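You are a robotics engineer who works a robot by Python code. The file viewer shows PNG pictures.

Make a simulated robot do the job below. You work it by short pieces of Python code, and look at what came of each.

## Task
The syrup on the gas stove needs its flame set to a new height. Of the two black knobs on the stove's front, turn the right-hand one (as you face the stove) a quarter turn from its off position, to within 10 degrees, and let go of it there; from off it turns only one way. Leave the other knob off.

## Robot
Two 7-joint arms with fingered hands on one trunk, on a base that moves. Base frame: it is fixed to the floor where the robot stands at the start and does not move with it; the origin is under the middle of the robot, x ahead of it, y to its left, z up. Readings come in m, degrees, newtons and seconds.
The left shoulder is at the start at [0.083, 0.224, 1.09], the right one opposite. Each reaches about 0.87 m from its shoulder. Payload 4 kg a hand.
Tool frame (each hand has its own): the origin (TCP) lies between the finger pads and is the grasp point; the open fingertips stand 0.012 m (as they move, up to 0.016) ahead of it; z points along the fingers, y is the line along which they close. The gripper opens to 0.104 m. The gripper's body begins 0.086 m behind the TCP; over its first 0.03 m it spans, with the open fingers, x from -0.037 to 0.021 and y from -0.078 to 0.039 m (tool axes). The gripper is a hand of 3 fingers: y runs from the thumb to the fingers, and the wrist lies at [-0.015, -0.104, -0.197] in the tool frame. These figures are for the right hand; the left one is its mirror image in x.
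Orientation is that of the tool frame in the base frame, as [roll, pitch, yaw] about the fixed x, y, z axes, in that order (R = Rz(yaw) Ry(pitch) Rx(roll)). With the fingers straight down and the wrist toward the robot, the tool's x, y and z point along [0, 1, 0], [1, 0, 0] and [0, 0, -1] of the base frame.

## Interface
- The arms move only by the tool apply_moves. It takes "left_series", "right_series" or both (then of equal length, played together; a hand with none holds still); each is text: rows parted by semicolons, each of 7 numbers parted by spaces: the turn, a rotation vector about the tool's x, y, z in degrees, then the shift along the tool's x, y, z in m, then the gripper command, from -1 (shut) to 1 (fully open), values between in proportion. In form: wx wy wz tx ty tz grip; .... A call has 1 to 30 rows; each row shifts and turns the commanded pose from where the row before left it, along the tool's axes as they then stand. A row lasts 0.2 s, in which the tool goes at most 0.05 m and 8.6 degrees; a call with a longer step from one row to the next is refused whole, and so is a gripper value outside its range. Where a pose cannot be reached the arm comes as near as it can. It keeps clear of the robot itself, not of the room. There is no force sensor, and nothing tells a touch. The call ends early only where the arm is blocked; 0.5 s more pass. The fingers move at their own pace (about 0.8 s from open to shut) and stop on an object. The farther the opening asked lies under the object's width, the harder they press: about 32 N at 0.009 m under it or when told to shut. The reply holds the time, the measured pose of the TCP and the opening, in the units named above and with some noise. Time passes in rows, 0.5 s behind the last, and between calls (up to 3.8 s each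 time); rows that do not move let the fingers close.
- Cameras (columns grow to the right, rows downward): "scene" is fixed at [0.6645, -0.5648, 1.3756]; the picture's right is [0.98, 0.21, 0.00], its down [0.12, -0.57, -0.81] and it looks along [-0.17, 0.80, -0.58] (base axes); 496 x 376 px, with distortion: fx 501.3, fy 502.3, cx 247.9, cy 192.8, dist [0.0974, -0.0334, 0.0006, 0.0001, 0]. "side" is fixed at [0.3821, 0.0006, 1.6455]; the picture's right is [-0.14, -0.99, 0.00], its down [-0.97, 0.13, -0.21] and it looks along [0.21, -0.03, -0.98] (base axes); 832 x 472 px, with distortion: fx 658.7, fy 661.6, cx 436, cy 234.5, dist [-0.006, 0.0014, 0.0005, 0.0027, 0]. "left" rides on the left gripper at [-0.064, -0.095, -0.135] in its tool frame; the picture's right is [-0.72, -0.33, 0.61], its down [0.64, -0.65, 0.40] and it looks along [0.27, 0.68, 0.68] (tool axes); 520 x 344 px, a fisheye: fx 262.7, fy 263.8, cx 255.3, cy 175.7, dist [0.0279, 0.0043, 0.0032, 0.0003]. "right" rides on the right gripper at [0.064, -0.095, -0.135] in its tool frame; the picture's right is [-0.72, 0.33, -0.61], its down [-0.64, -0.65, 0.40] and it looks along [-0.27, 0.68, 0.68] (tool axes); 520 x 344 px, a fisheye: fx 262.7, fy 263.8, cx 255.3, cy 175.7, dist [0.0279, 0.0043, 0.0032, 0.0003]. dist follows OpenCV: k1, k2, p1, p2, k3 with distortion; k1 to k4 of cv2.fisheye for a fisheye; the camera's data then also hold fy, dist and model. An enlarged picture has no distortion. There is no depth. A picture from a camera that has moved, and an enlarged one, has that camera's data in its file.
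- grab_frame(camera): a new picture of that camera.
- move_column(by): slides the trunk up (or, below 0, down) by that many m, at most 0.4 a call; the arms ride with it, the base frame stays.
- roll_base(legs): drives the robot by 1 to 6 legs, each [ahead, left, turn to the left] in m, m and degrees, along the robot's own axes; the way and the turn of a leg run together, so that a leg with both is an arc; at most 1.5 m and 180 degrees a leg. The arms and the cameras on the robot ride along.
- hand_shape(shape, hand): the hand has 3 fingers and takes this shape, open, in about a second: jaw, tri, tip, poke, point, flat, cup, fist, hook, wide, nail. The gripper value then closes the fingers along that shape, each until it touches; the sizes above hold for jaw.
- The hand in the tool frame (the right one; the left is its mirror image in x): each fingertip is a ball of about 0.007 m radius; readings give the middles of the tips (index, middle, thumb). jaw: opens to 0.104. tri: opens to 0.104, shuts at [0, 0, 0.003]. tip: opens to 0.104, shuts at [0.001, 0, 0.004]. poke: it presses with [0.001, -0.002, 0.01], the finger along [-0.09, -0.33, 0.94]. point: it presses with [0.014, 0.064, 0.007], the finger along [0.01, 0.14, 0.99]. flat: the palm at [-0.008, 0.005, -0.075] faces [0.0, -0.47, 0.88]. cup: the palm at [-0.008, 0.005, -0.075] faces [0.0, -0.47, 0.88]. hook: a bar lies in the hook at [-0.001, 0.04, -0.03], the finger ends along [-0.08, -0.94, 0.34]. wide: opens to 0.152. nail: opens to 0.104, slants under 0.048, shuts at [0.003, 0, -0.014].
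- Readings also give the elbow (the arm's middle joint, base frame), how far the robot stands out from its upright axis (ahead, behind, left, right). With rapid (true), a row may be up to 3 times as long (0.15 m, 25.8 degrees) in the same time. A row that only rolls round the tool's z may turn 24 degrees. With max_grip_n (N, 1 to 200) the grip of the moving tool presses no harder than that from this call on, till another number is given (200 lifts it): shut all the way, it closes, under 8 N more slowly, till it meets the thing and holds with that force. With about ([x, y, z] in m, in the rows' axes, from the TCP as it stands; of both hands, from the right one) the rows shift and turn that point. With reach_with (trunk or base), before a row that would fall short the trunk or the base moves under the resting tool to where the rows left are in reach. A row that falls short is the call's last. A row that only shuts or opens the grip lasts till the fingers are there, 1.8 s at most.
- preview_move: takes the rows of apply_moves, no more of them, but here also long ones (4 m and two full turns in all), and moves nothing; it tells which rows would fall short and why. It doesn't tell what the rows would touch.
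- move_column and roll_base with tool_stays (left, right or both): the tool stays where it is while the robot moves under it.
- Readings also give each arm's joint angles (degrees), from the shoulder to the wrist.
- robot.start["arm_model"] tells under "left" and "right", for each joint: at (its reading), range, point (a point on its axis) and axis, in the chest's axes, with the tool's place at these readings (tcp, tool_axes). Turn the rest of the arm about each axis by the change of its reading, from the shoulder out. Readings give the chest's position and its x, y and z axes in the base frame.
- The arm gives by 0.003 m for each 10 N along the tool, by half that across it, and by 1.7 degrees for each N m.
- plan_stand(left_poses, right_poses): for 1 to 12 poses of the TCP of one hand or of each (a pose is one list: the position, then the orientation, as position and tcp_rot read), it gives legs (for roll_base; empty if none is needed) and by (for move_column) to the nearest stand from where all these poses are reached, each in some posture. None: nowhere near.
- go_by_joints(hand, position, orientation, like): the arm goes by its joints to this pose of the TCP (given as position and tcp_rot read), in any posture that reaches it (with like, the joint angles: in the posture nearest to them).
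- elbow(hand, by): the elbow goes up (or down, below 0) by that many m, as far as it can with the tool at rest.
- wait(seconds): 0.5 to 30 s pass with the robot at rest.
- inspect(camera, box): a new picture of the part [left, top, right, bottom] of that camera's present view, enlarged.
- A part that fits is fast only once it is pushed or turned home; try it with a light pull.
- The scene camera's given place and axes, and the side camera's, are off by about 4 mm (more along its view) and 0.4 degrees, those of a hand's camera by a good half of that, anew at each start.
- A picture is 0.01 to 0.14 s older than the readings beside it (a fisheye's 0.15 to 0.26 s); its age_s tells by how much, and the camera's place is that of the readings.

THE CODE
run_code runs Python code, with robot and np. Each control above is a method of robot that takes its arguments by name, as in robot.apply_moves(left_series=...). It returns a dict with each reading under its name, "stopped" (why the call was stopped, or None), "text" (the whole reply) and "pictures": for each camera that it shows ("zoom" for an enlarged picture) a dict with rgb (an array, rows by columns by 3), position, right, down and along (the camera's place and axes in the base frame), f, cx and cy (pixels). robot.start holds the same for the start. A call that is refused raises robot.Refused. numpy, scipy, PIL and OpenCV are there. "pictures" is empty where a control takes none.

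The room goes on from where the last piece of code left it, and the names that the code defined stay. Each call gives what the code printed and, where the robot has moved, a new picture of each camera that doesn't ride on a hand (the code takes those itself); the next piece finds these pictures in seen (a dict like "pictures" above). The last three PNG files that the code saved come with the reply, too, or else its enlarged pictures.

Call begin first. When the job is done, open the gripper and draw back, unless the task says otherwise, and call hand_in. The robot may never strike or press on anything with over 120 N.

Request:
begin()

```text
The code runs in /workdir/runs/start0.
time_s: 0.0
left_position: [0.5656, 0.232, 0.9478]
left_tcp_rot: [-180.0, -0.1, 90.1]
left_grip_width: 0.1034
left_shape: jaw
left_fingertips: [[-0.0057, 0.0581, 0.003], [0.0115, 0.0597, 0.0045], [-0.0003, -0.0592, 0.002]]
left_joint angles: [40.1, 48.8, -13.1, 118.1, 45.6, -102.5, 40.2]
left_elbow: [0.284, 0.4354, 0.9529]
right_position: [0.5218, -0.2392, 1.0501]
right_tcp_rot: [-179.9, 0.0, 90.0]
right_grip_width: 0.1036
right_shape: jaw
right_fingertips: [[0.0058, 0.0582, 0.0029], [-0.0107, 0.0591, 0.0036], [-0.0006, -0.059, 0.0026]]
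right_joint angles: [61.5, 78.0, -29.3, 122.4, -104.5, 91.9, -125.2]
right_elbow: [0.2463, -0.5002, 1.1218]
trunk travel left (down, up): [-0.5, 0.44]
robot x, y, heading: [0.004, 0.0003, 0.0]
stands out: [0.642, 0.347, 0.515, 0.573]
chest position: [0.0026, -0.0007, 1.0836]
chest axes: [[1.0, 0.0, -0.0025], [0.0, 1.0, 0.0002], [0.0025, -0.0002, 1.0]]
at 0 s; pictures: scene, side
```

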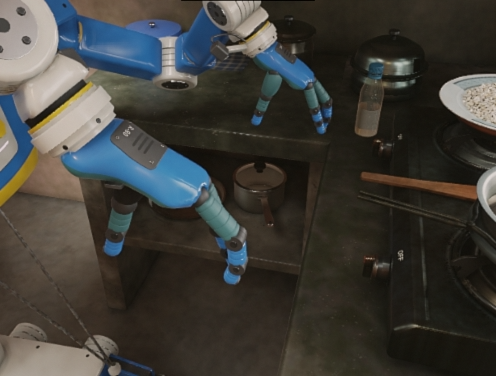

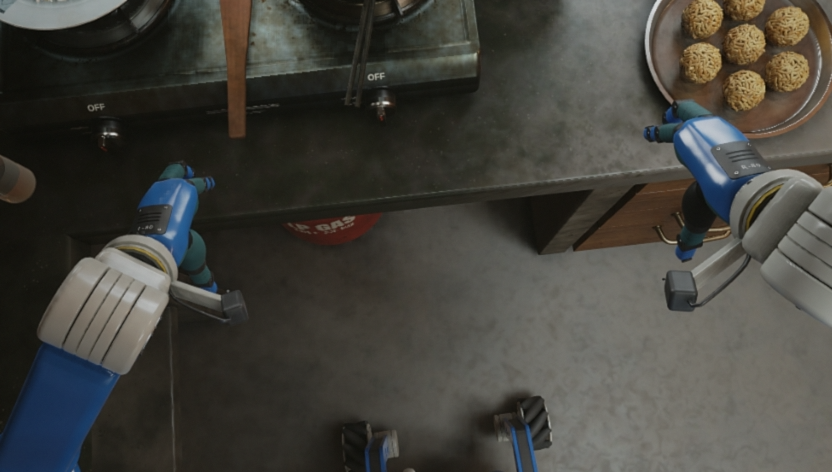

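```python
import numpy as np, cv2, json
from PIL import Image
print(robot.start.keys())
print(robot.start['arm_model'])
for k,v in robot.start['pictures'].items():
    print(k,{a:b for a,b in v.items() if a!='rgb'})
z1=robot.inspect(camera='side',box=[330,50,430,150])
z2=robot.inspect(camera='scene',box=[340,225,430,305])
z3=robot.inspect(camera='side',box=[60,80,160,180])
print(z1['text'])
```

```text
dict_keys(['stopped', 'text', 'time_s', 'left_position', 'left_tcp_rot', 'left_grip_width', 'left_shape', 'left_fingertips', 'left_joint angles', 'left_elbow', 'right_position', 'right_tcp_rot', 'right_grip_width', 'right_shape', 'right_fingertips', 'right_joint angles', 'right_elbow', 'trunk travel left (down, up)', 'robot x, y, heading', 'stands out', 'chest position', 'chest axes', 'pictures', 'arm_model'])
{'left': {'at': [40.06, 48.79, -13.09, 118.13, 45.63, -102.47, 40.16], 'range': [[-66.0, 170.0], [-23.0, 147.0], [-147.0, 147.0], [2.0, 144.0], [-164.0, 164.0], [-115.0, 115.0], [-172.0, 172.0]], 'point': [[0.0673, 0.1552, 0.001], [0.0806, 0.2238, 0.0057], [0.1334, 0.2903, -0.0392], [0.281, 0.4353, -0.13], [0.3548, 0.3844, -0.0721], [0.4559, 0.2476, 0.0636], [0.4891, 0.2476, 0.0197]], 'axis': [[0.0007, -0.9554, -0.2953], [0.7639, -0.1901, 0.6167], [-0.5493, -0.6931, 0.4668], [0.157, -0.6342, -0.757], [-0.4648, 0.6289, -0.6233], [-0.5132, -0.765, -0.3892], [-0.6042, -0.0002, 0.7968]], 'slides': [False, False, False, False, False, False, False], 'tcp': [0.5609, 0.2325, -0.1334], 'tool_axes': [[-0.001, 1.0, -0.0006], [1.0, 0.001, 0.003], [0.003, -0.0006, -1.0]]}, 'right': {'at': [61.47, 78.01, -29.34, 122.39, -104.5, 91.9, -125.24], 'range': [[-66.0, 170.0], [-23.0, 147.0], [-147.0, 147.0], [2.0, 144.0], [-164.0, 164.0], [-115.0, 115.0], [-172.0, 172.0]], 'point': [[0.0673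, -0.1548, 0.0011], [0.0855, -0.2216, 0.0114], [0.1266, -0.3082, 0.015], [0.2463, -0.4987, 0.0372], [0.3147, -0.4316, 0.0841], [0.4102, -0.2539, 0.1658], [0.4434, -0.2539, 0.122]], 'axis': [[-0.0007, -0.9553, 0.2957], [-0.4756, -0.2598, -0.8404], [0.4283, -0.9029, 0.0368], [-0.4368, -0.1712, 0.8831], [0.4386, 0.8166, 0.3753], [-0.651, 0.5766, -0.4937], [0.6046, 0.0006, -0.7965]], 'slides': [False, False, False, False, False, False, False], 'tcp': [0.5153, -0.2387, -0.0311], 'tool_axes': [[-0.0008, 1.0, 0.0001], [1.0, 0.0008, 0.0035], [0.0035, 0.0002, -1.0]]}}
scene {'position': array([ 0.6645, -0.5648,  1.3756]), 'right': array([0.9785, 0.2063, 0.    ]), 'down': array([ 0.12  , -0.5695, -0.8132]), 'along': array([-0.1677,  0.7957, -0.582 ]), 'f': 501.3, 'cx': 247.9, 'cy': 192.8, 'fy': 502.3, 'dist': array([ 0.0974, -0.0334,  0.0006,  0.0001,  0.    ]), 'model': 'radial', 'age_s': 0.028}
right {'position': array([ 0.4251, -0.1742,  1.1851]), 'right': array([ 0.3272, -0.7193,  0.6128]), 'down': array([-0.6524, -0.6411, -0.4043]), 'along': array([ 0.6837, -0.2674, -0.6791]), 'f': 262.7, 'cx': 255.3, 'cy': 175.7, 'fy': 263.8, 'dist': array([0.0279, 0.0043, 0.0032, 0.0003]), 'model': 'fisheye', 'age_s': 0.179}
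left {'position': array([0.47  , 0.1673, 1.0831]), 'right': array([-0.3269, -0.7191, -0.6132]), 'down': array([-0.6542,  0.6404, -0.4023]), 'along': array([ 0.682 ,  0.2696, -0.6798]), 'f': 262.7, 'cx': 255.3, 'cy': 175.7, 'fy': 263.8, 'dist': array([0.0279, 0.0043, 0.0032, 0.0003]), 'model': 'fisheye', 'age_s': 0.227}
side {'position': array([3.8210e-01, 6.0000e-04, 1.6455e+00]), 'right': array([-0.1378, -0.9905,  0.    ]), 'down': array([-0.9681,  0.1347, -0.2113]), 'along': array([ 0.2093, -0.0291, -0.9774]), 'f': 658.7, 'cx': 436.0, 'cy': 234.5, 'fy': 661.6, 'dist': array([-0.006 ,  0.0014,  0.0005,  0.0027,  0.    ]), 'model': 'radial', 'age_s': 0.051}
4.74 times; it has an f, cx and cy of its own
at 0 s; pictures: 002_zoom.png, 003_zoom.png, 004_zoom.png
```

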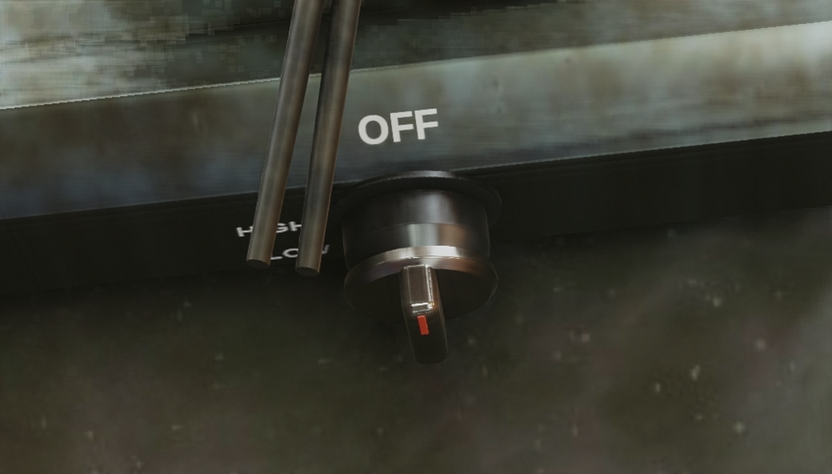

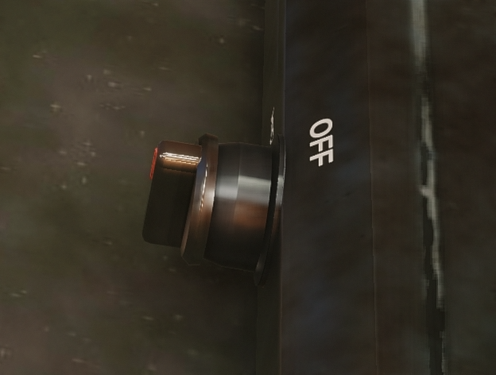

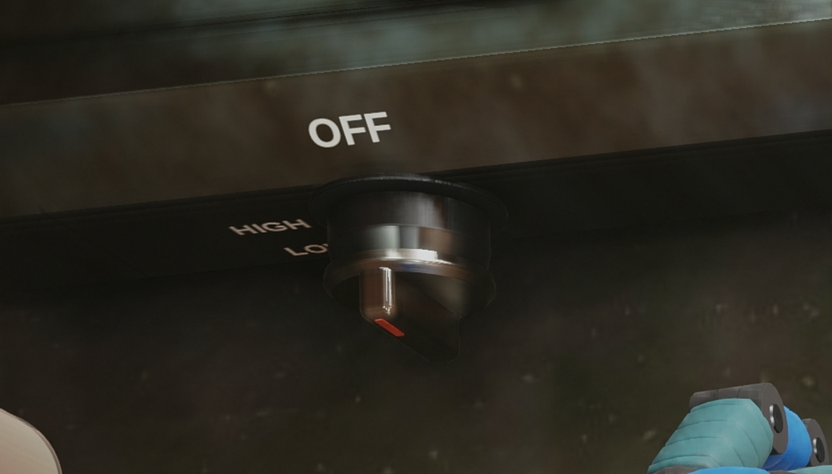

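```python
from scipy.spatial.transform import Rotation as Rot
def ray(p,u,v):
    f=p['f']; fy=p.get('fy',f)
    K=np.array([[f,0,p['cx']],[0,fy,p['cy']],[0,0,1.]])
    pt=np.array([[[u,v]]],float)
    m=p.get('model')
    if m=='fisheye': x,y=cv2.fisheye.undistortPoints(pt,K,np.array(p['dist'],float))[0,0]
    elif p.get('dist') is not None: x,y=cv2.undistortPoints(pt,K,np.array(p['dist'],float))[0,0]
    else: x,y=(u-p['cx'])/f,(v-p['cy'])/fy
    d=x*np.array(p['right'])+y*np.array(p['down'])+np.array(p['along'])
    return np.array(p['position']),d/np.linalg.norm(d)
def proj(p,X):
    X=np.atleast_2d(X)-p['position']
    c=np.stack([X@p['right'],X@p['down'],X@p['along']],1)
    f=p['f']; fy=p.get('fy',f)
    K=np.array([[f,0,p['cx']],[0,fy,p['cy']],[0,0,1.]])
    if p.get('model')=='fisheye': return cv2.fisheye.projectPoints(c[:,None,:],np.zeros(3),np.zeros(3),K,np.array(p['dist'],float))[0][:,0]
    d=p.get('dist'); d=np.zeros(5) if d is None else np.array(d,float)
    return cv2.projectPoints(c,np.zeros(3),np.zeros(3),K,d)[0][:,0]
def tri(*rays):
    A=np.zeros((3,3));b=np.zeros(3)
    for o,d in rays:
        M=np.eye(3)-np.outer(d,d);A+=M;b+=M@o
    X=np.linalg.solve(A,b)
    return X,[float(np.linalg.norm(np.cross(X-o,d))) for o,d in rays]
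def onz(r,z):
    o,d=r;return o+d*(z-o[2])/d[2]
np.set_printoptions(precision=4,suppress=True)
Z1=z1['pictures']['zoom'];Z2=z2['pictures']['zoom'];Z3=z3['pictures']['zoom']
print({a:b for a,b in Z1.items() if a!='rgb'})
print({a:b for a,b in Z2.items() if a!='rgb'})
print('red',tri(ray(Z1,423,325),ray(Z2,153,163)))
print('OFF',tri(ray(Z1,398,127),ray(Z2,321,141)))
S=robot.start['pictures']['scene'];D=robot.start['pictures']['side']
z4=robot.inspect(camera='scene',box=[345,115,435,215]);Z4=z4['pictures']['zoom']
z5=robot.inspect(camera='scene',box=[330,120,496,376]);Z5=z5['pictures']['zoom']
z6=robot.inspect(camera='side',box=[200,0,520,240]);Z6=z6['pictures']['zoom']
```

```text
{'position': array([0.3821, 0.0006, 1.6455]), 'right': array([-0.1378, -0.9905,  0.    ]), 'down': array([-0.9681,  0.1347, -0.2113]), 'along': array([ 0.2093, -0.0291, -0.9774]), 'f': 3124.5, 'cx': 682.5, 'cy': 872.9, 'age_s': 0.051}
{'position': array([ 0.6645, -0.5648,  1.3756]), 'right': array([0.9785, 0.2063, 0.    ]), 'down': array([ 0.12  , -0.5695, -0.8132]), 'along': array([-0.1677,  0.7957, -0.582 ]), 'f': 2369.9, 'cx': -393.2, 'cy': -149.9, 'age_s': 0.028}
red (array([0.7186, 0.0266, 0.8429]), [0.0030459842867922734, 0.003045984286792145])
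OFF (array([0.7682, 0.0258, 0.8626]), [0.0032197412915745006, 0.003219741291574434])
at 0 s; pictures: 005_zoom.png, 006_zoom.png, 007_zoom.png
```

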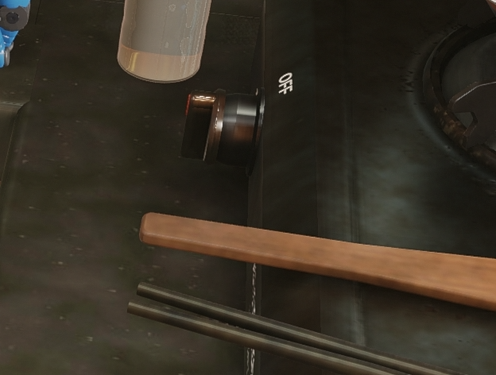

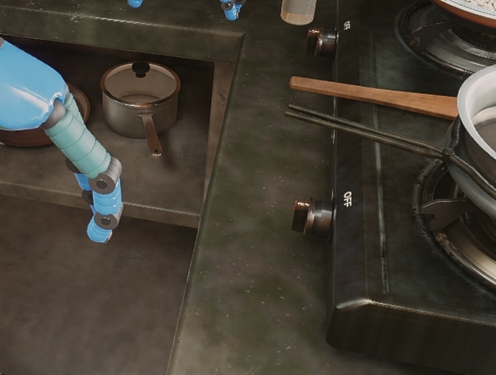

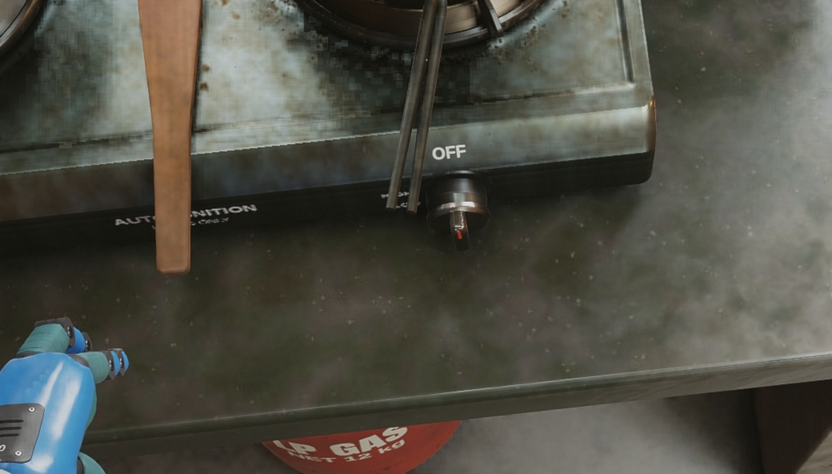

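```python
print('redL',tri(ray(Z3,389,328),ray(Z4,189,102)))
print('OFFL',tri(ray(Z3,350,130),ray(Z4,285,84)))
print('stick1',tri(ray(Z1,259,263),ray(Z4,138,289)))
print('stick2',tri(ray(Z1,308,271),ray(Z4,129,308)))
print('stick1x',tri(ray(Z1,259,263),ray(Z4,129,308)))
print('spat',tri(ray(Z6,174,270),ray(Z4,143,227)))
print('ridge top back',tri(ray(Z1,416,268),ray(Z2,200,150)))
print('ridge bottom front',tri(ray(Z1,432,361),ray(Z2,144,238)))
# counter edge: side (400,408),(800,358) in Z6 ; scene Z5 (232,80),(170,370)
for z in [0.74,0.76,0.78,0.8,0.82]:
    print(z,onz(ray(Z6,400,403),z),onz(ray(Z6,800,356),z),onz(ray(Z5,232,80),z),onz(ray(Z5,170,370),z))
for c in ['left','right']:
    Image.fromarray(robot.start['pictures'][c]['rgb']).resize((1040,688),Image.LANCZOS).save(c+'.png')
```

```text
redL (array([0.7277, 0.3855, 0.8467]), [0.005174273446750034, 0.0051742734467497276])
OFFL (array([0.7773, 0.3854, 0.8641]), [0.004444387495791563, 0.004444387495791448])
stick1 (array([0.6987, 0.0607, 0.9426]), [0.003266073008886153, 0.003266073008886081])
stick2 (array([0.6957, 0.0494, 0.941 ]), [0.0032932573928807244, 0.003293257392880477])
stick1x (array([0.6989, 0.0605, 0.9348]), [0.0002917065850044677, 0.0002917065850042286])
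spat (array([0.705 , 0.2046, 0.879 ]), [0.003175787405209207, 0.0031757874052092045])
ridge top back (array([0.7321, 0.0263, 0.8513]), [0.003372788396439148, 0.003372788396439056])
ridge bottom front (array([0.7205, 0.0263, 0.8099]), [0.0024696105659564762, 0.002469610565956546])
0.74 [0.6362 0.0869 0.74  ] [ 0.6312 -0.2043  0.74  ] [0.631  0.4101 0.74  ] [ 0.6178 -0.12    0.74  ]
0.76 [0.6306 0.0849 0.76  ] [ 0.6257 -0.1998  0.76  ] [0.6321 0.3794 0.76  ] [ 0.6193 -0.134   0.76  ]
0.78 [0.625 0.083 0.78 ] [ 0.6202 -0.1953  0.78  ] [0.6331 0.3487 0.78  ] [ 0.6208 -0.1479  0.78  ]
0.8 [0.6194 0.0811 0.8   ] [ 0.6147 -0.1907  0.8   ] [0.6342 0.3181 0.8   ] [ 0.6222 -0.1619  0.8   ]
0.82 [0.6137 0.0792 0.82  ] [ 0.6092 -0.1862  0.82  ] [0.6352 0.2874 0.82  ] [ 0.6237 -0.1759  0.82  ]
at 0 s; pictures: left.png, right.png
```

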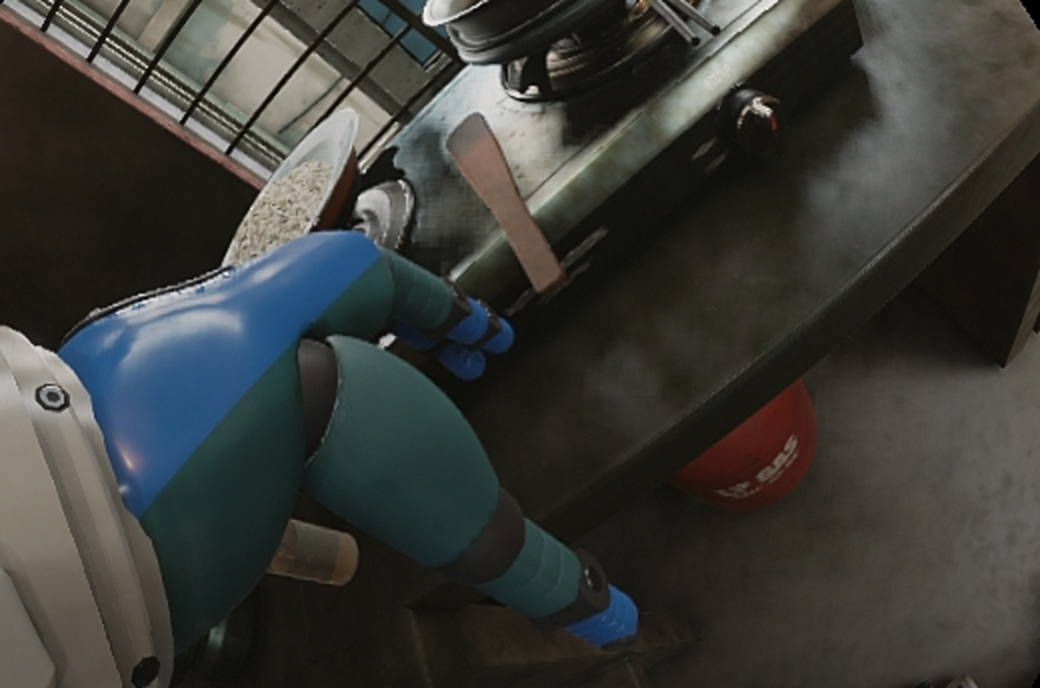

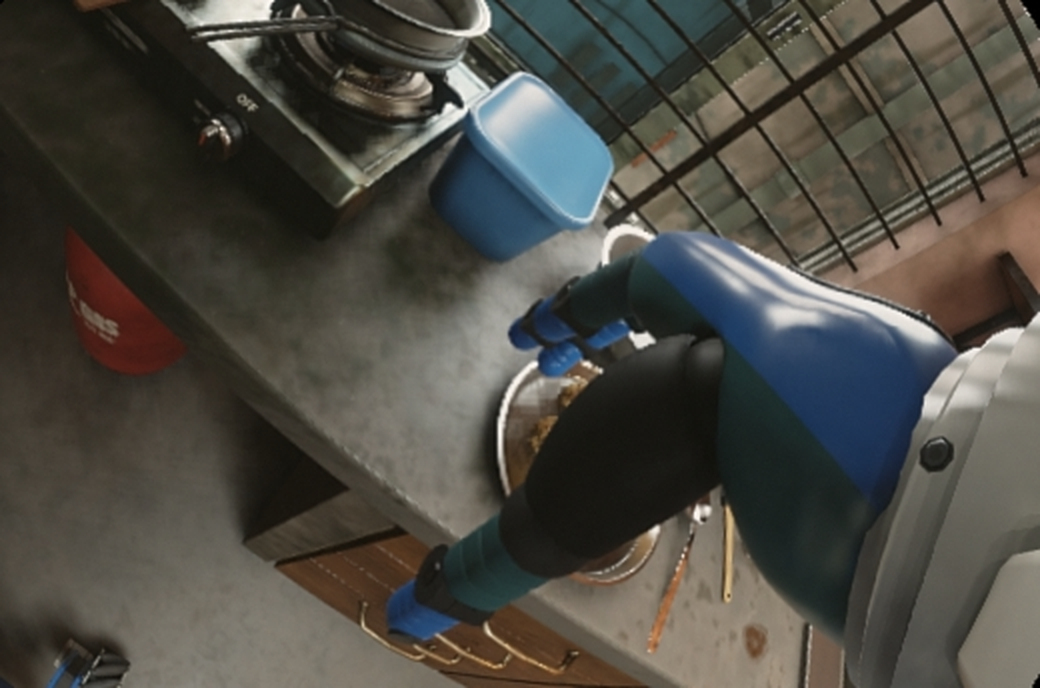

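```python
last=robot.start
def pose(r,h):
    return np.array(r[h+'_position'],float),Rot.from_euler('xyz',r[h+'_tcp_rot'],degrees=True)
def rows_to(p0,R0,p1,R1,g,step=0.03,ang=6,n=None):
    rv=(R0.inv()*R1).as_rotvec()
    if n is None: n=int(max(1,np.ceil(np.linalg.norm(p1-p0)/step),np.ceil(np.degrees(np.linalg.norm(rv))/ang)))
    out=[];R=R0
    for i in range(n):
        t=R.inv().apply((p1-p0)/n);w=rv/n
        out.append(list(np.degrees(w))+list(t)+[g]);R=R*Rot.from_rotvec(w)
    return out
def txt(rows): return '; '.join(' '.join('%.5f'%v for v in r) for r in rows)
yaw=-1.45
ax=Rot.from_euler('z',yaw,degrees=True).apply([1,0,0])
def Rgrip(pitch,turn=0):
    R=Rot.from_matrix(np.array([[0,0,-1],[0,1,0],[1,0,0.]]).T)
    R=Rot.from_euler('z',yaw,degrees=True)*Rot.from_euler('y',pitch,degrees=True)*R
    return Rot.from_rotvec(-ax*np.radians(turn))*R
K=np.array([0.724,0.026,0.830])
p0,R0=pose(last,'right')
for pitch in [10,20]:
    Rg=Rgrip(pitch); pre=K-0.12*ax+[0,0,0.04]
    rows=rows_to(p0,R0,pre,Rg,1,n=12)+rows_to(pre,Rg,K,Rg,1,n=3)+rows_to(K,Rg,K,Rgrip(pitch,95),1,n=10)
    r=robot.preview_move(right_series=txt(rows));print(pitch,Rg.as_euler('xyz',degrees=True),r['text'])
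```

```text
10 [-180.     80.    178.55] right hand would fall short: row 7, 8, 9, 10, 11, 12, 13, 14, 15, 16, 17, 18, 19, 20, 22, 23, 24, 25 (row 7: joint 5 at its end (1 is at the shoulder); short by 0.006 m and 2.0 degrees; another posture of the arm reaches the last pose; with reach_with the robot looks for a place from which the rows are in reach)
right fingertips at the last pose, as now bent (base frame): [[0.723, 0.015, 0.774], [0.728, 0.031, 0.771], [0.724, 0.031, 0.89]]
20 [180.    70.   178.55] right hand would fall short: row 9, 10, 11, 12, 13, 14, 15, 16, 17, 18, 21, 22, 23, 24, 25 (row 9: joint 5 at its end (1 is at the shoulder); short by 0.029 m and 10.0 degrees; another posture of the arm reaches the last pose; with reach_with the robot looks for a place from which the rows are in reach)
right fingertips at the last pose, as now bent (base frame): [[0.722, 0.015, 0.774], [0.729, 0.03, 0.771], [0.723, 0.031, 0.89]]
at 0 s; pictures: scene, side
```

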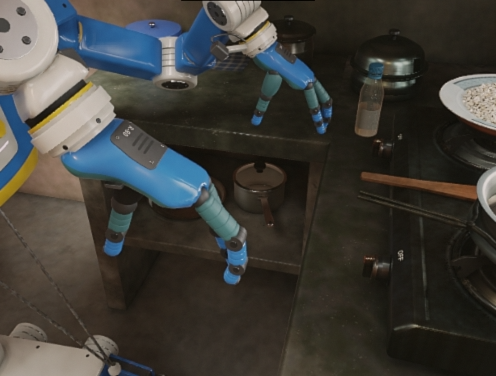

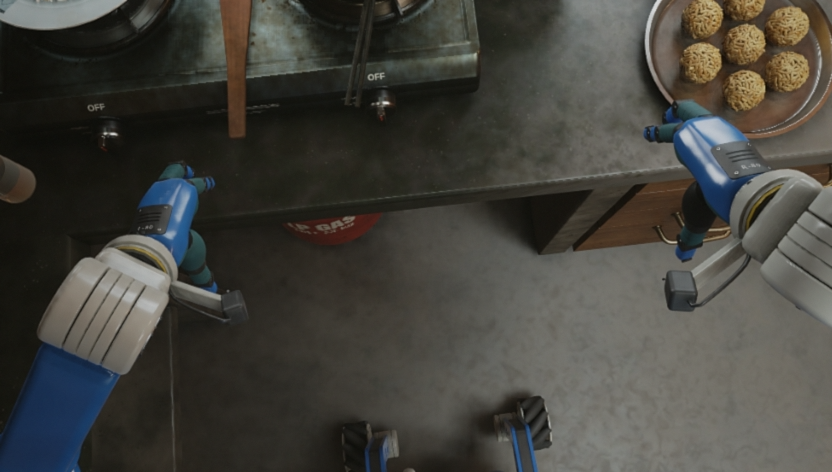

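```python
from scipy.optimize import least_squares
AM=robot.start['arm_model']
def fk(h,q,r=None,pts=False):
    r=r or last
    m=AM[h];T=np.eye(4);P=[]
    for i in range(7):
        a=np.array(m['axis'][i]);a=a/np.linalg.norm(a);c=np.array(m['point'][i])
        P.append(T[:3,:3]@c+T[:3,3])
        Ri=Rot.from_rotvec(a*np.radians(q[i]-m['at'][i])).as_matrix()
        Ti=np.eye(4);Ti[:3,:3]=Ri;Ti[:3,3]=c-Ri@c;T=T@Ti
    p=T[:3,:3]@np.array(m['tcp'])+T[:3,3];R=T[:3,:3]@np.array(m['tool_axes']).T
    C=np.array(r['chest axes']).T;c0=np.array(r['chest position'])
    if pts: return np.array([C@x+c0 for x in P])
    return C@p+c0,Rot.from_matrix(C@R)
print(fk('right',last['right_joint angles'])[0])
def ik(h,p,R,q0,w=0.0005):
    rg=np.array(AM[h]['range']);mid=rg.mean(1);half=(rg[:,1]-rg[:,0])/2
    def f(q):
        pp,RR=fk(h,q)
        return np.r_[(pp-p)*10,(RR*R.inv()).as_rotvec()*2,w*(q-q0)*0.2,0.02*((q-mid)/half)**3]
    s=least_squares(f,np.clip(q0,rg[:,0]+1,rg[:,1]-1),bounds=(rg[:,0],rg[:,1]))
    return s.x,np.linalg.norm(s.fun[:6])
rng=np.random.default_rng(0)
rg=np.array(AM['right']['range'])
sols=[]
for i in range(14):
    q,e=ik('right',K,Rgrip(15),rng.uniform(rg[:,0],rg[:,1]))
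    if e<0.01:
        q,e=ik('right',K,Rgrip(15),q,w=0)
        if any(np.abs(q-s).max()<5 for s in sols): continue
        sols.append(q);print(q.round(0),fk('right',q,pts=True)[[3,5]].round(3).tolist())
        for t in [30,60,95]:
            q,e=ik('right',K,Rgrip(15,t),q);print('   ',t,q.round(0),round(e,4),fk('right',q,pts=True)[[3,5]].round(3).tolist())
```

```text
[ 0.5179 -0.2392  1.0516]
[  30.    4.  -20.   84. -151.   31.   86.] [[0.259, -0.22, 0.82], [0.535, -0.074, 0.896]]
    30 [  54.   25.  -56.   85. -164.   46.  121.] 0.0012 [[0.354, -0.292, 0.929], [0.536, -0.027, 0.939]]
    60 [  80.   24.  -88.   78. -149.   58.  126.] 0.0003 [[0.407, -0.241, 1.052], [0.538, 0.035, 0.953]]
    95 [  92.    8. -108.   61. -132.   70.  108.] 0.0001 [[0.401, -0.14, 1.084], [0.539, 0.105, 0.928]]
[ 47.  29. -55.  85.  -0. -22. -24.] [[0.331, -0.322, 0.909], [0.535, -0.074, 0.896]]
    30 [ 61.  29. -66.  85.  17. -44. -47.] 0.0 [[0.372, -0.302, 0.968], [0.536, -0.027, 0.939]]
    60 [ 71.  22. -75.  78.  24. -63. -64.] 0.0 [[0.396, -0.249, 1.004], [0.538, 0.035, 0.953]]
    95 [ 79.   9. -87.  61.  29. -79. -83.] 0.0001 [[0.398, -0.167, 1.025], [0.539, 0.105, 0.928]]
at 0 s; pictures: none, as the robot has not moved
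```

```python
P1=np.array([0.54,-0.15,1.03])
q1,e=ik('right',P1,Rgrip(15),sols[1]);print(q1.round(0),e)
qa=np.array(last['right_joint angles'])
for s in np.linspace(0,1,7): print(fk('right',qa+(q1-qa)*s)[0])
pl,Rl=pose(last,'left')
last=robot.apply_moves(left_series=txt(rows_to(pl,Rl,pl+[-0.02,0.06,0.05],Rl,1,step=0.02)))
print(last['text'])
last=robot.go_by_joints(hand='right',position=P1.tolist(),orientation=Rgrip(15).as_euler('xyz',degrees=True).tolist(),like=q1.tolist())
print(last['text'])
```

```text
[ 28.  73. -20. 141.  38. -38. -33.] 0.00030622467030460047
[ 0.5179 -0.2392  1.0516]
[ 0.4577 -0.1158  1.0489]
[ 0.4053 -0.041   1.1152]
[ 0.4117 -0.0306  1.198 ]
[ 0.4748 -0.0667  1.2253]
[ 0.5395 -0.115   1.1605]
[ 0.54 -0.15  1.03]
time_s: 2.2
left_position: [0.5446, 0.2917, 0.9987]
left_tcp_rot: [-180.0, -0.1, 90.0]
left_grip_width: 0.1034
left_shape: jaw
left_fingertips: [[-0.0057, 0.0581, 0.003], [0.0115, 0.0597, 0.0045], [-0.0003, -0.0592, 0.002]]
left_joint angles: [39.6, 62.8, -6.8, 118.2, 60.3, -99.9, 38.7]
left_elbow: [0.2522, 0.4875, 1.0083]
right_position: [0.5216, -0.2389, 1.0501]
right_tcp_rot: [-179.9, 0.0, 90.0]
right_grip_width: 0.1036
right_shape: jaw
right_fingertips: [[0.0058, 0.0582, 0.0029], [-0.0107, 0.0591, 0.0036], [-0.0006, -0.059, 0.0026]]
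right_joint angles: [61.6, 78.0, -29.3, 122.3, -104.4, 92.0, -125.3]
right_elbow: [0.2493, -0.5001, 1.1189]
left joints allow a turn about the tool's z of: [200.0, -140.0]
trunk travel left (down, up): [-0.5, 0.44]
robot x, y, heading: [0.004, 0.0003, 0.0]
stands out: [0.62, 0.347, 0.567, 0.572]
chest position: [0.0033, -0.0002, 1.0825]
chest axes: [[1.0, 0.0, -0.0023], [0.0, 1.0, 0.0], [0.0023, 0.0, 1.0]]
time_s: 6.1
left_position: [0.5448, 0.2919, 0.9984]
left_tcp_rot: [-179.9, -0.1, 90.1]
left_grip_width: 0.1034
left_shape: jaw
left_fingertips: [[-0.0057, 0.0581, 0.003], [0.0115, 0.0597, 0.0045], [-0.0003, -0.0592, 0.002]]
left_joint angles: [39.3, 62.4, -6.7, 118.3, 59.9, -100.0, 38.6]
left_elbow: [0.2512, 0.486, 1.0027]
right_position: [0.542, -0.1495, 1.0284]
right_tcp_rot: [180.0, 74.9, 178.3]
right_grip_width: 0.1039
right_shape: jaw
right_fingertips: [[0.0058, 0.0582, 0.0029], [-0.0107, 0.0591, 0.0036], [-0.0006, -0.059, 0.0026]]
right_joint angles: [28.1, 74.1, -21.0, 140.9, 37.5, -38.2, -31.7]
right_elbow: [0.1919, -0.5192, 1.0232]
trunk travel left (down, up): [-0.5, 0.44]
robot x, y, heading: [0.004, 0.0003, 0.0]
stands out: [0.62, 0.347, 0.566, 0.591]
chest position: [0.0026, -0.0002, 1.0848]
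chest axes: [[1.0, 0.0, -0.0022], [0.0, 1.0, -0.0001], [0.0022, 0.0001, 1.0]]
at 6 s; pictures: scene, side
```

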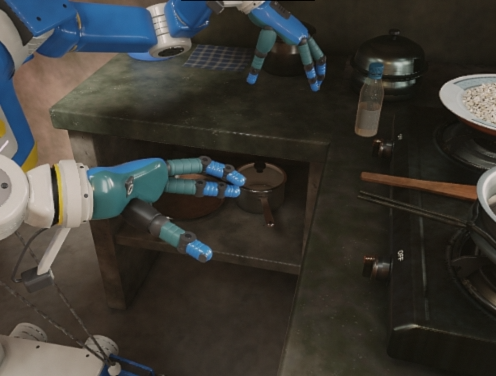

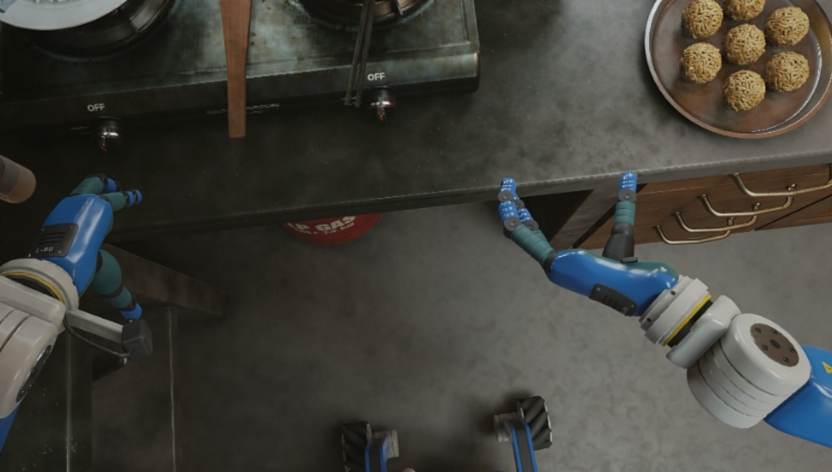

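```python
cmd={'right':pose(last,'right')}
def brief(r,h='right'):
    print('stopped',r['stopped'],'t',r['time_s'],r[h+'_position'],r[h+'_tcp_rot'],'w',r[h+'_grip_width'],r[h+'_joint angles'])
def go(p,R,g,h='right',step=0.025,ang=6,**kw):
    global last
    p0,R0=cmd[h]
    last=robot.apply_moves(**{h+'_series':txt(rows_to(p0,R0,np.array(p),R,g,step,ang))},**kw)
    cmd[h]=(np.array(p),R);brief(last,h)
    pm,Rm=pose(last,h);print(' err',pm-p,np.degrees((Rm*R.inv()).as_rotvec()))
    return last
def save(p,name,s=2):
    im=Image.fromarray(p['rgb']);im.resize((im.width*s,im.height*s),Image.LANCZOS).save(name)
go([0.62,0.026,0.88],Rgrip(15),-0.3)
A=robot.grab_frame(camera='right')['pictures']['right'];save(A,'a.png')
print(proj(A,K))
u,v=proj(A,K)[0]
ZA=robot.inspect(camera='right',box=[int(u-50),int(v-35),int(u+50),int(v+35)])['pictures']['zoom'];save(ZA,'za.png')
print(last['right_fingertips'])
```

```text
stopped None t 9.3 [0.6199, 0.0254, 0.8827] [-179.4, 74.9, 179.4] w 0.0377 [35.5, 31.5, -46.7, 113.5, 3.3, -41.4, -35.6]
 err [-0.0001 -0.0006  0.0027] [-0.154   0.1028  0.2706]
[[163.126  239.9776]]
[[0.0063, 0.0244, 0.004], [-0.0106, 0.0252, 0.0031], [0.001, -0.0256, 0.0033]]
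at 9 s; pictures: scene, side, a.png, za.png
```

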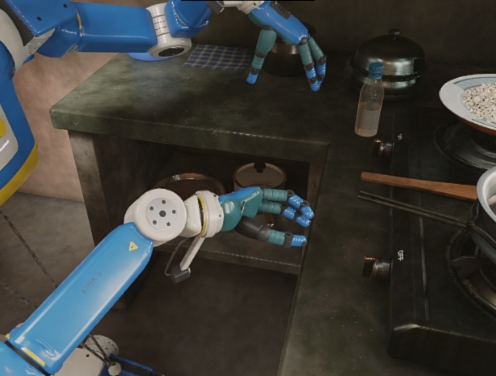

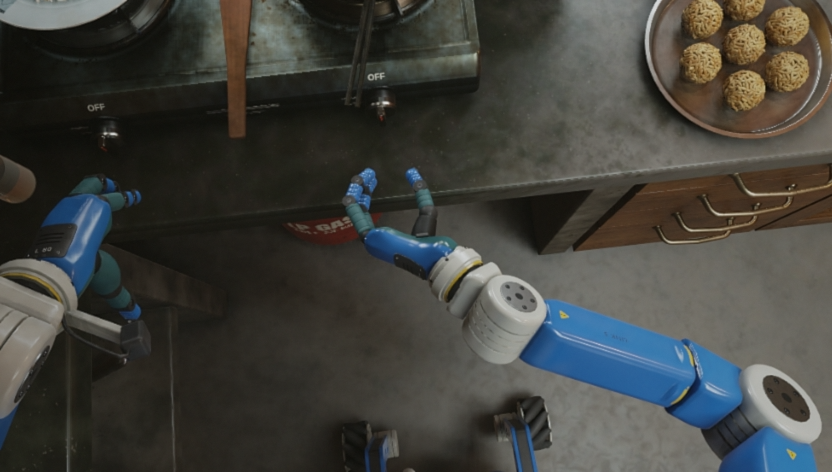

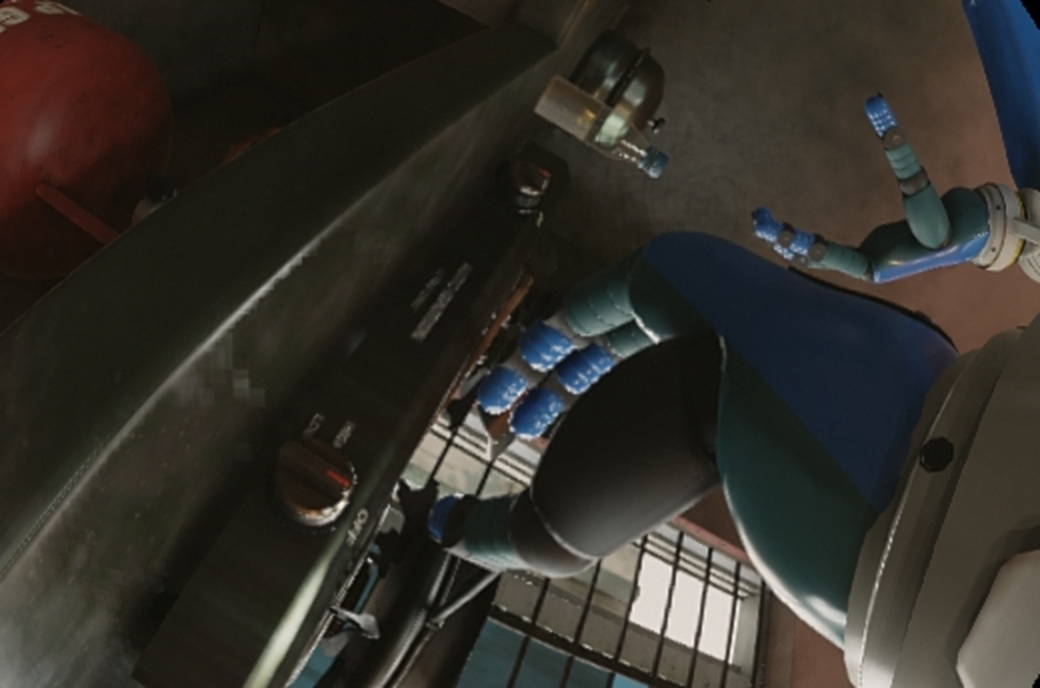

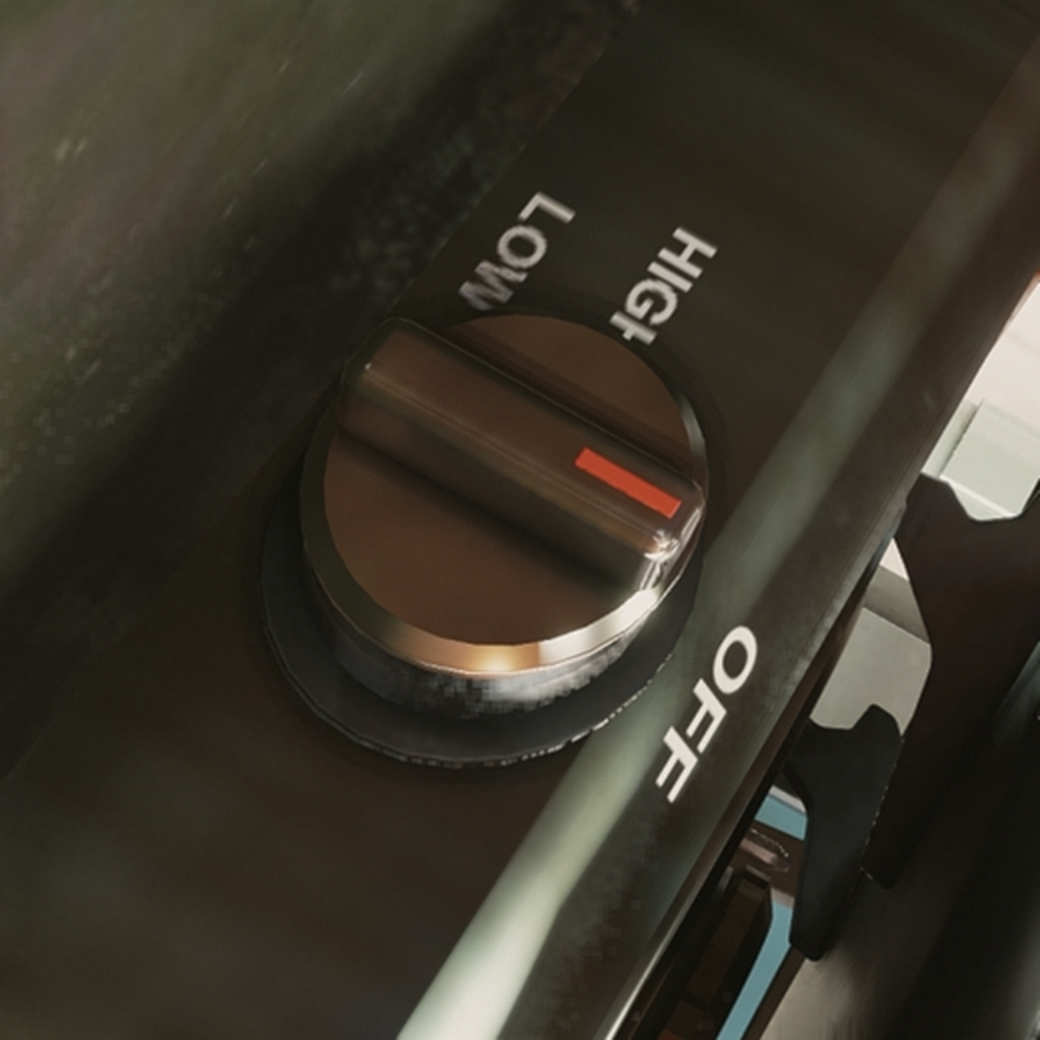

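```python
def redc(p):
    im=p['rgb'].astype(int);m=(im[...,0]>120)&(im[...,0]>2.3*im[...,1])&(im[...,0]>2.3*im[...,2])
    n,l,st,c=cv2.connectedComponentsWithStats(m.astype(np.uint8));i=1+np.argmax(st[1:,4]);return c[i],st[i],l==i
for Z in [ZA,Z1,Z2]: print(redc(Z)[:2])
rA=ray(ZA,*redc(ZA)[0]);r1=ray(Z1,*redc(Z1)[0]);r2=ray(Z2,153,163)
print(tri(rA,r1),tri(rA,r2),tri(rA,r1,r2))
pm,Rm=pose(last,'right');tips=pm+Rm.apply(last['right_fingertips']);print(tips)
def mark(p,X,name,s=1,r=None):
    im=cv2.resize(p['rgb'],None,fx=s,fy=s,interpolation=cv2.INTER_CUBIC)
    for x,(u,v) in zip(np.atleast_2d(X),proj(p,X)):
        c=(int(round((u+.5)*s-.5)),int(round((v+.5)*s-.5)))
        cv2.drawMarker(im,c,(0,255,0),cv2.MARKER_CROSS,8,1)
        if r: cv2.circle(im,c,int(s*p['f']*r/np.linalg.norm(x-p['position'])),(255,255,0),1)
    Image.fromarray(im).save(name)
def zoom(cam,X,w,h=None,ref=None):
    h=h or w
    p=ref or robot.grab_frame(camera=cam)['pictures'][cam]
    u,v=proj(p,X)[0]
    return robot.inspect(camera=cam,box=[int(u-w/2),int(v-h/2),int(u+w/2),int(v+h/2)])['pictures']['zoom']
T1=zoom('side',pm,140,80,D);mark(T1,tips,'t1.png',r=0.007)
T2=zoom('scene',pm,84,64,S);mark(T2,tips,'t2.png',2,r=0.007)
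T3=zoom('right',pm,100,100);mark(T3,tips,'t3.png',2,r=0.007)
```

```text
(array([312.7361, 240.1918]), array([288, 225,  51,  32, 485], dtype=int32))
(array([422.7129, 324.9703]), array([418, 317,  10,  17, 101], dtype=int32))
(array([152., 169.]), array([152, 168,   1,   3,   3], dtype=int32))
(array([0.7183, 0.0271, 0.8349]), [0.0010417139615563986, 0.0010417139615564034]) (array([0.7224, 0.0319, 0.8364]), [0.0028201453822039187, 0.0028201453822041655]) (array([0.7198, 0.0288, 0.8371]), [0.0024960992106350588, 0.0032609680314152553, 0.004661479547051837])
[[ 0.6226  0.0497  0.8755]
 [ 0.6262  0.0505  0.8921]
 [ 0.6223 -0.0003  0.8809]]
at 9 s; pictures: t1.png, t2.png, t3.png
```

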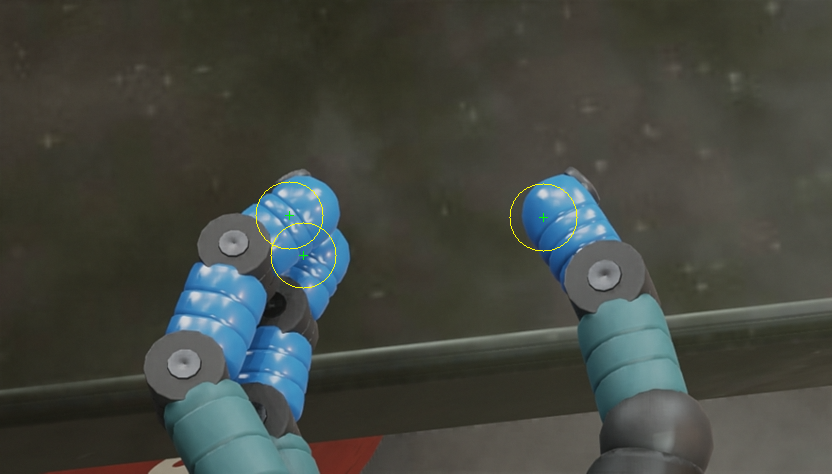

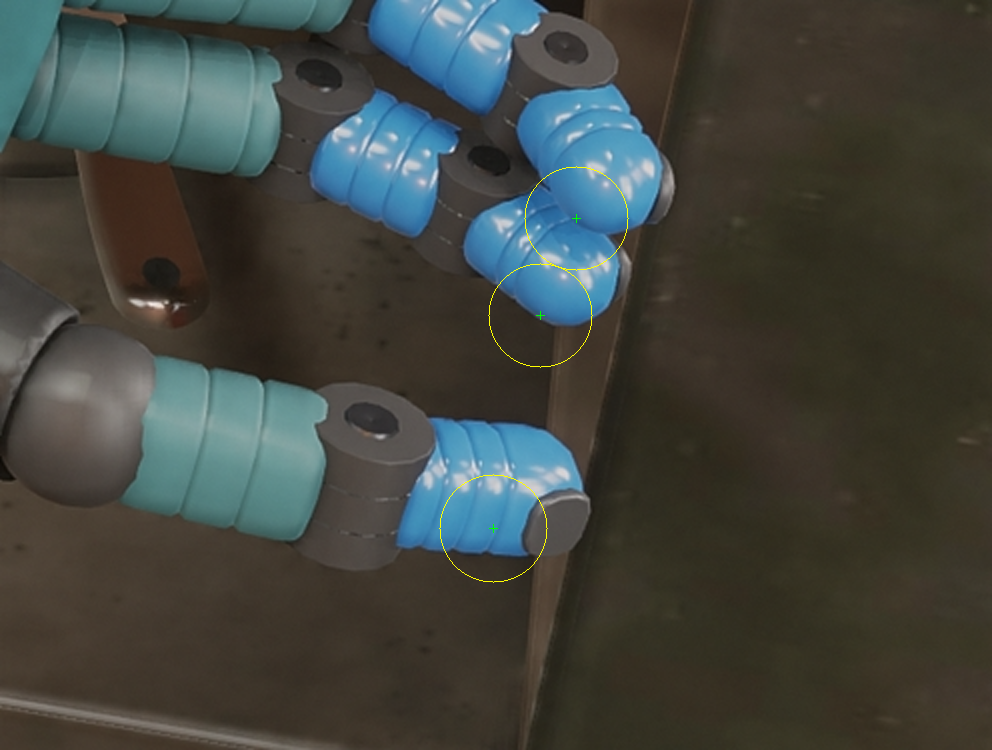

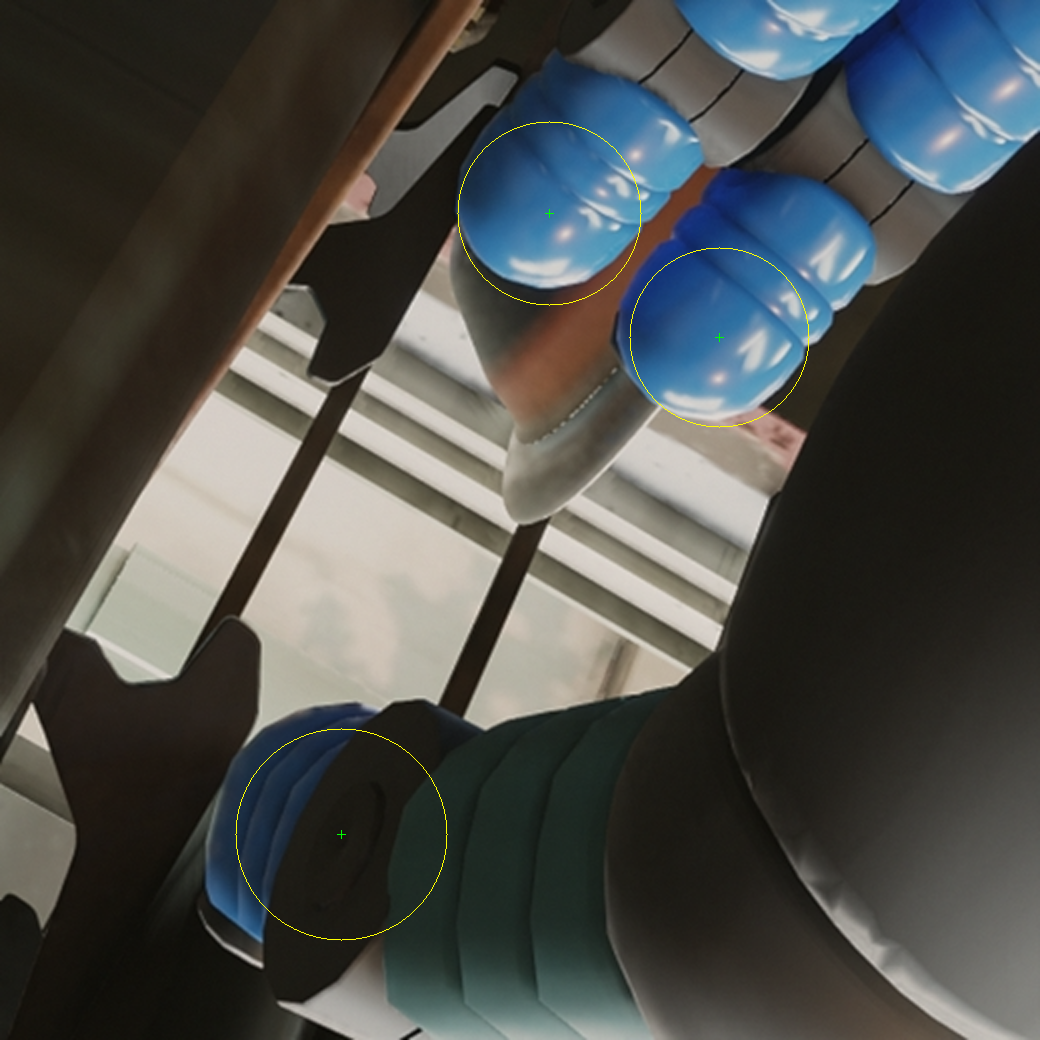

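```python
dS=-0.0038*S['right']+0.0054*S['down']; dD=-0.0033*D['right']+0.0013*D['down']
def cor(p,d): q=dict(p);q['position']=p['position']+d;return q
Z1c,Z2c,Z3c,Z4c,Z5c,Z6c=cor(Z1,dD),cor(Z2,dS),cor(Z3,dD),cor(Z4,dS),cor(Z5,dS),cor(Z6,dD)
ZAc=cor(ZA,0.0005*ZA['right']+0.0007*ZA['down'])
rA=ray(ZAc,*redc(ZA)[0]);r1=ray(Z1c,*redc(Z1)[0]);r2=ray(Z2c,153,163)
red,e=tri(rA,r1,r2);print(red,e)
print('OFF',tri(ray(Z1c,398,127),ray(Z2c,321,141),ray(ZAc,707/2,712/2)))
def onplane(r,p,n):
    o,d=r;return o+d*((p-o)@n)/(d@n)
print('red ends',onplane(ray(ZAc,580/2,457/2),red,ax),onplane(ray(ZAc,677/2,507/2),red,ax))
print('ridge base (scene)',onplane(ray(Z2c,200,150),red,np.array([0,1,0])),onplane(ray(Z2c,145,238),red,np.array([0,1,0])))
face=np.array([(325,480),(335,540),(380,603),(440,634),(500,643),(560,632),(610,605),(690,450),(660,385),(600,335),(540,316),(480,318)])/2
for dpt in [0.011,0.013,0.015]:
    X=np.array([onplane(ray(ZAc,*uv),red+ax*dpt,ax) for uv in face])
    s=least_squares(lambda c:np.hypot(X[:,1]-c[0],X[:,2]-c[1])-c[2],[0.03,0.83,0.02]);print(dpt,s.x,np.abs(s.fun).max())
for z in [0.76,0.77,0.78,0.79]:
    print(z,onz(ray(Z6c,400,403),z),onz(ray(Z5c,200,230),z),onz(ray(cor(A,0),225/2,325/2),z),onz(ray(cor(A,0),100/2,460/2),z))
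```

```text
[0.7184 0.0287 0.8352] [0.0008594578769679822, 0.0010608479007514016, 0.000323651484461814]
OFF (array([0.7682, 0.0275, 0.8557]), [0.001561437643999068, 0.0006219879497454149, 0.001180602952457441])
red ends [0.7184 0.0277 0.83  ] [0.7184 0.0281 0.8418]
ridge base (scene) [0.7326 0.0287 0.8434] [0.7206 0.0287 0.8011]
0.011 [0.0267 0.8237 0.0191] 0.00027660023343431886
0.013 [0.0274 0.8234 0.0193] 0.0002787408951301397
0.015 [0.0282 0.8232 0.0194] 0.00028088154093951906
0.76 [0.6297 0.0884 0.76  ] [0.6213 0.0489 0.76  ] [0.6662 0.0386 0.76  ] [ 0.6633 -0.0409  0.76  ]
0.77 [0.6269 0.0874 0.77  ] [0.622  0.0388 0.77  ] [0.6454 0.0275 0.77  ] [ 0.6428 -0.0436  0.77  ]
0.78 [0.6241 0.0865 0.78  ] [0.6227 0.0287 0.78  ] [0.6247 0.0165 0.78  ] [ 0.6224 -0.0463  0.78  ]
0.79 [0.6213 0.0855 0.79  ] [0.6233 0.0186 0.79  ] [0.6039 0.0054 0.79  ] [ 0.6019 -0.049   0.79  ]
at 9 s; pictures: none, as the robot has not moved
```

```python
C=np.array([0.732,0.028,0.8233])  # centre of the knob's face
go([0.60,0.026,0.90],Rgrip(0),-0.8)
def outline(name):
    pm,Rm=pose(last,'right')
    T=cor(zoom('side',pm+Rm.apply([0,-0.01,-0.05]),150,150,D),dD)
    im=T['rgb'].copy()
    for y in np.arange(-0.08,0.0701,0.01):
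        a,b=proj(T,pm+Rm.apply([[-0.011,y,0.02],[-0.011,y,-0.12]])).round().astype(int)
        cv2.line(im,tuple(map(int,a)),tuple(map(int,b)),(255,255,0) if abs(y)<1e-6 else (255,0,0) if abs(abs(y)-0.04)<1e-6 else (150,150,150),1)
    for z in np.arange(-0.12,0.0201,0.01):
        a,b=proj(T,pm+Rm.apply([[-0.011,-0.08,z],[-0.011,0.07,z]])).round().astype(int)
        cv2.line(im,tuple(map(int,a)),tuple(map(int,b)),(255,255,0) if abs(z)<1e-6 else (150,150,150),1)
    Image.fromarray(im).resize((int(im.shape[1]*1.5),int(im.shape[0]*1.5)),Image.LANCZOS).save(name)
    print(last['right_grip_width'],last['right_fingertips'])
outline('o_jaw.png')
for sh in ['tip','tri']:
    last=robot.hand_shape(shape=sh,hand='right')
    last=robot.apply_moves(right_series='0 0 0 0 0 0 -0.8')
    outline('o_%s.png'%sh)
```

```text
stopped None t 10.4 [0.5965, 0.0257, 0.9009] [56.4, 89.9, 55.3] w 0.0111 [26.1, 27.9, -45.2, 116.4, -17.1, -32.8, -37.0]
 err [-0.0035 -0.0003  0.0009] [ 0.082  -0.0572  0.35  ]
0.0111 [[0.0059, 0.0085, 0.0014], [-0.0115, 0.0102, 0.0013], [0.0005, -0.0049, 0.0]]
0.0119 [[0.0011, 0.0112, 0.0042], [-0.0089, -0.0037, -0.0468], [0.0001, -0.0135, 0.0039]]
0.0102 [[0.0082, 0.0129, 0.004], [-0.0092, 0.0116, 0.0048], [-0.0003, -0.0128, 0.0021]]
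at 17 s; pictures: scene, side, o_jaw.png, o_tip.png, o_tri.png
```

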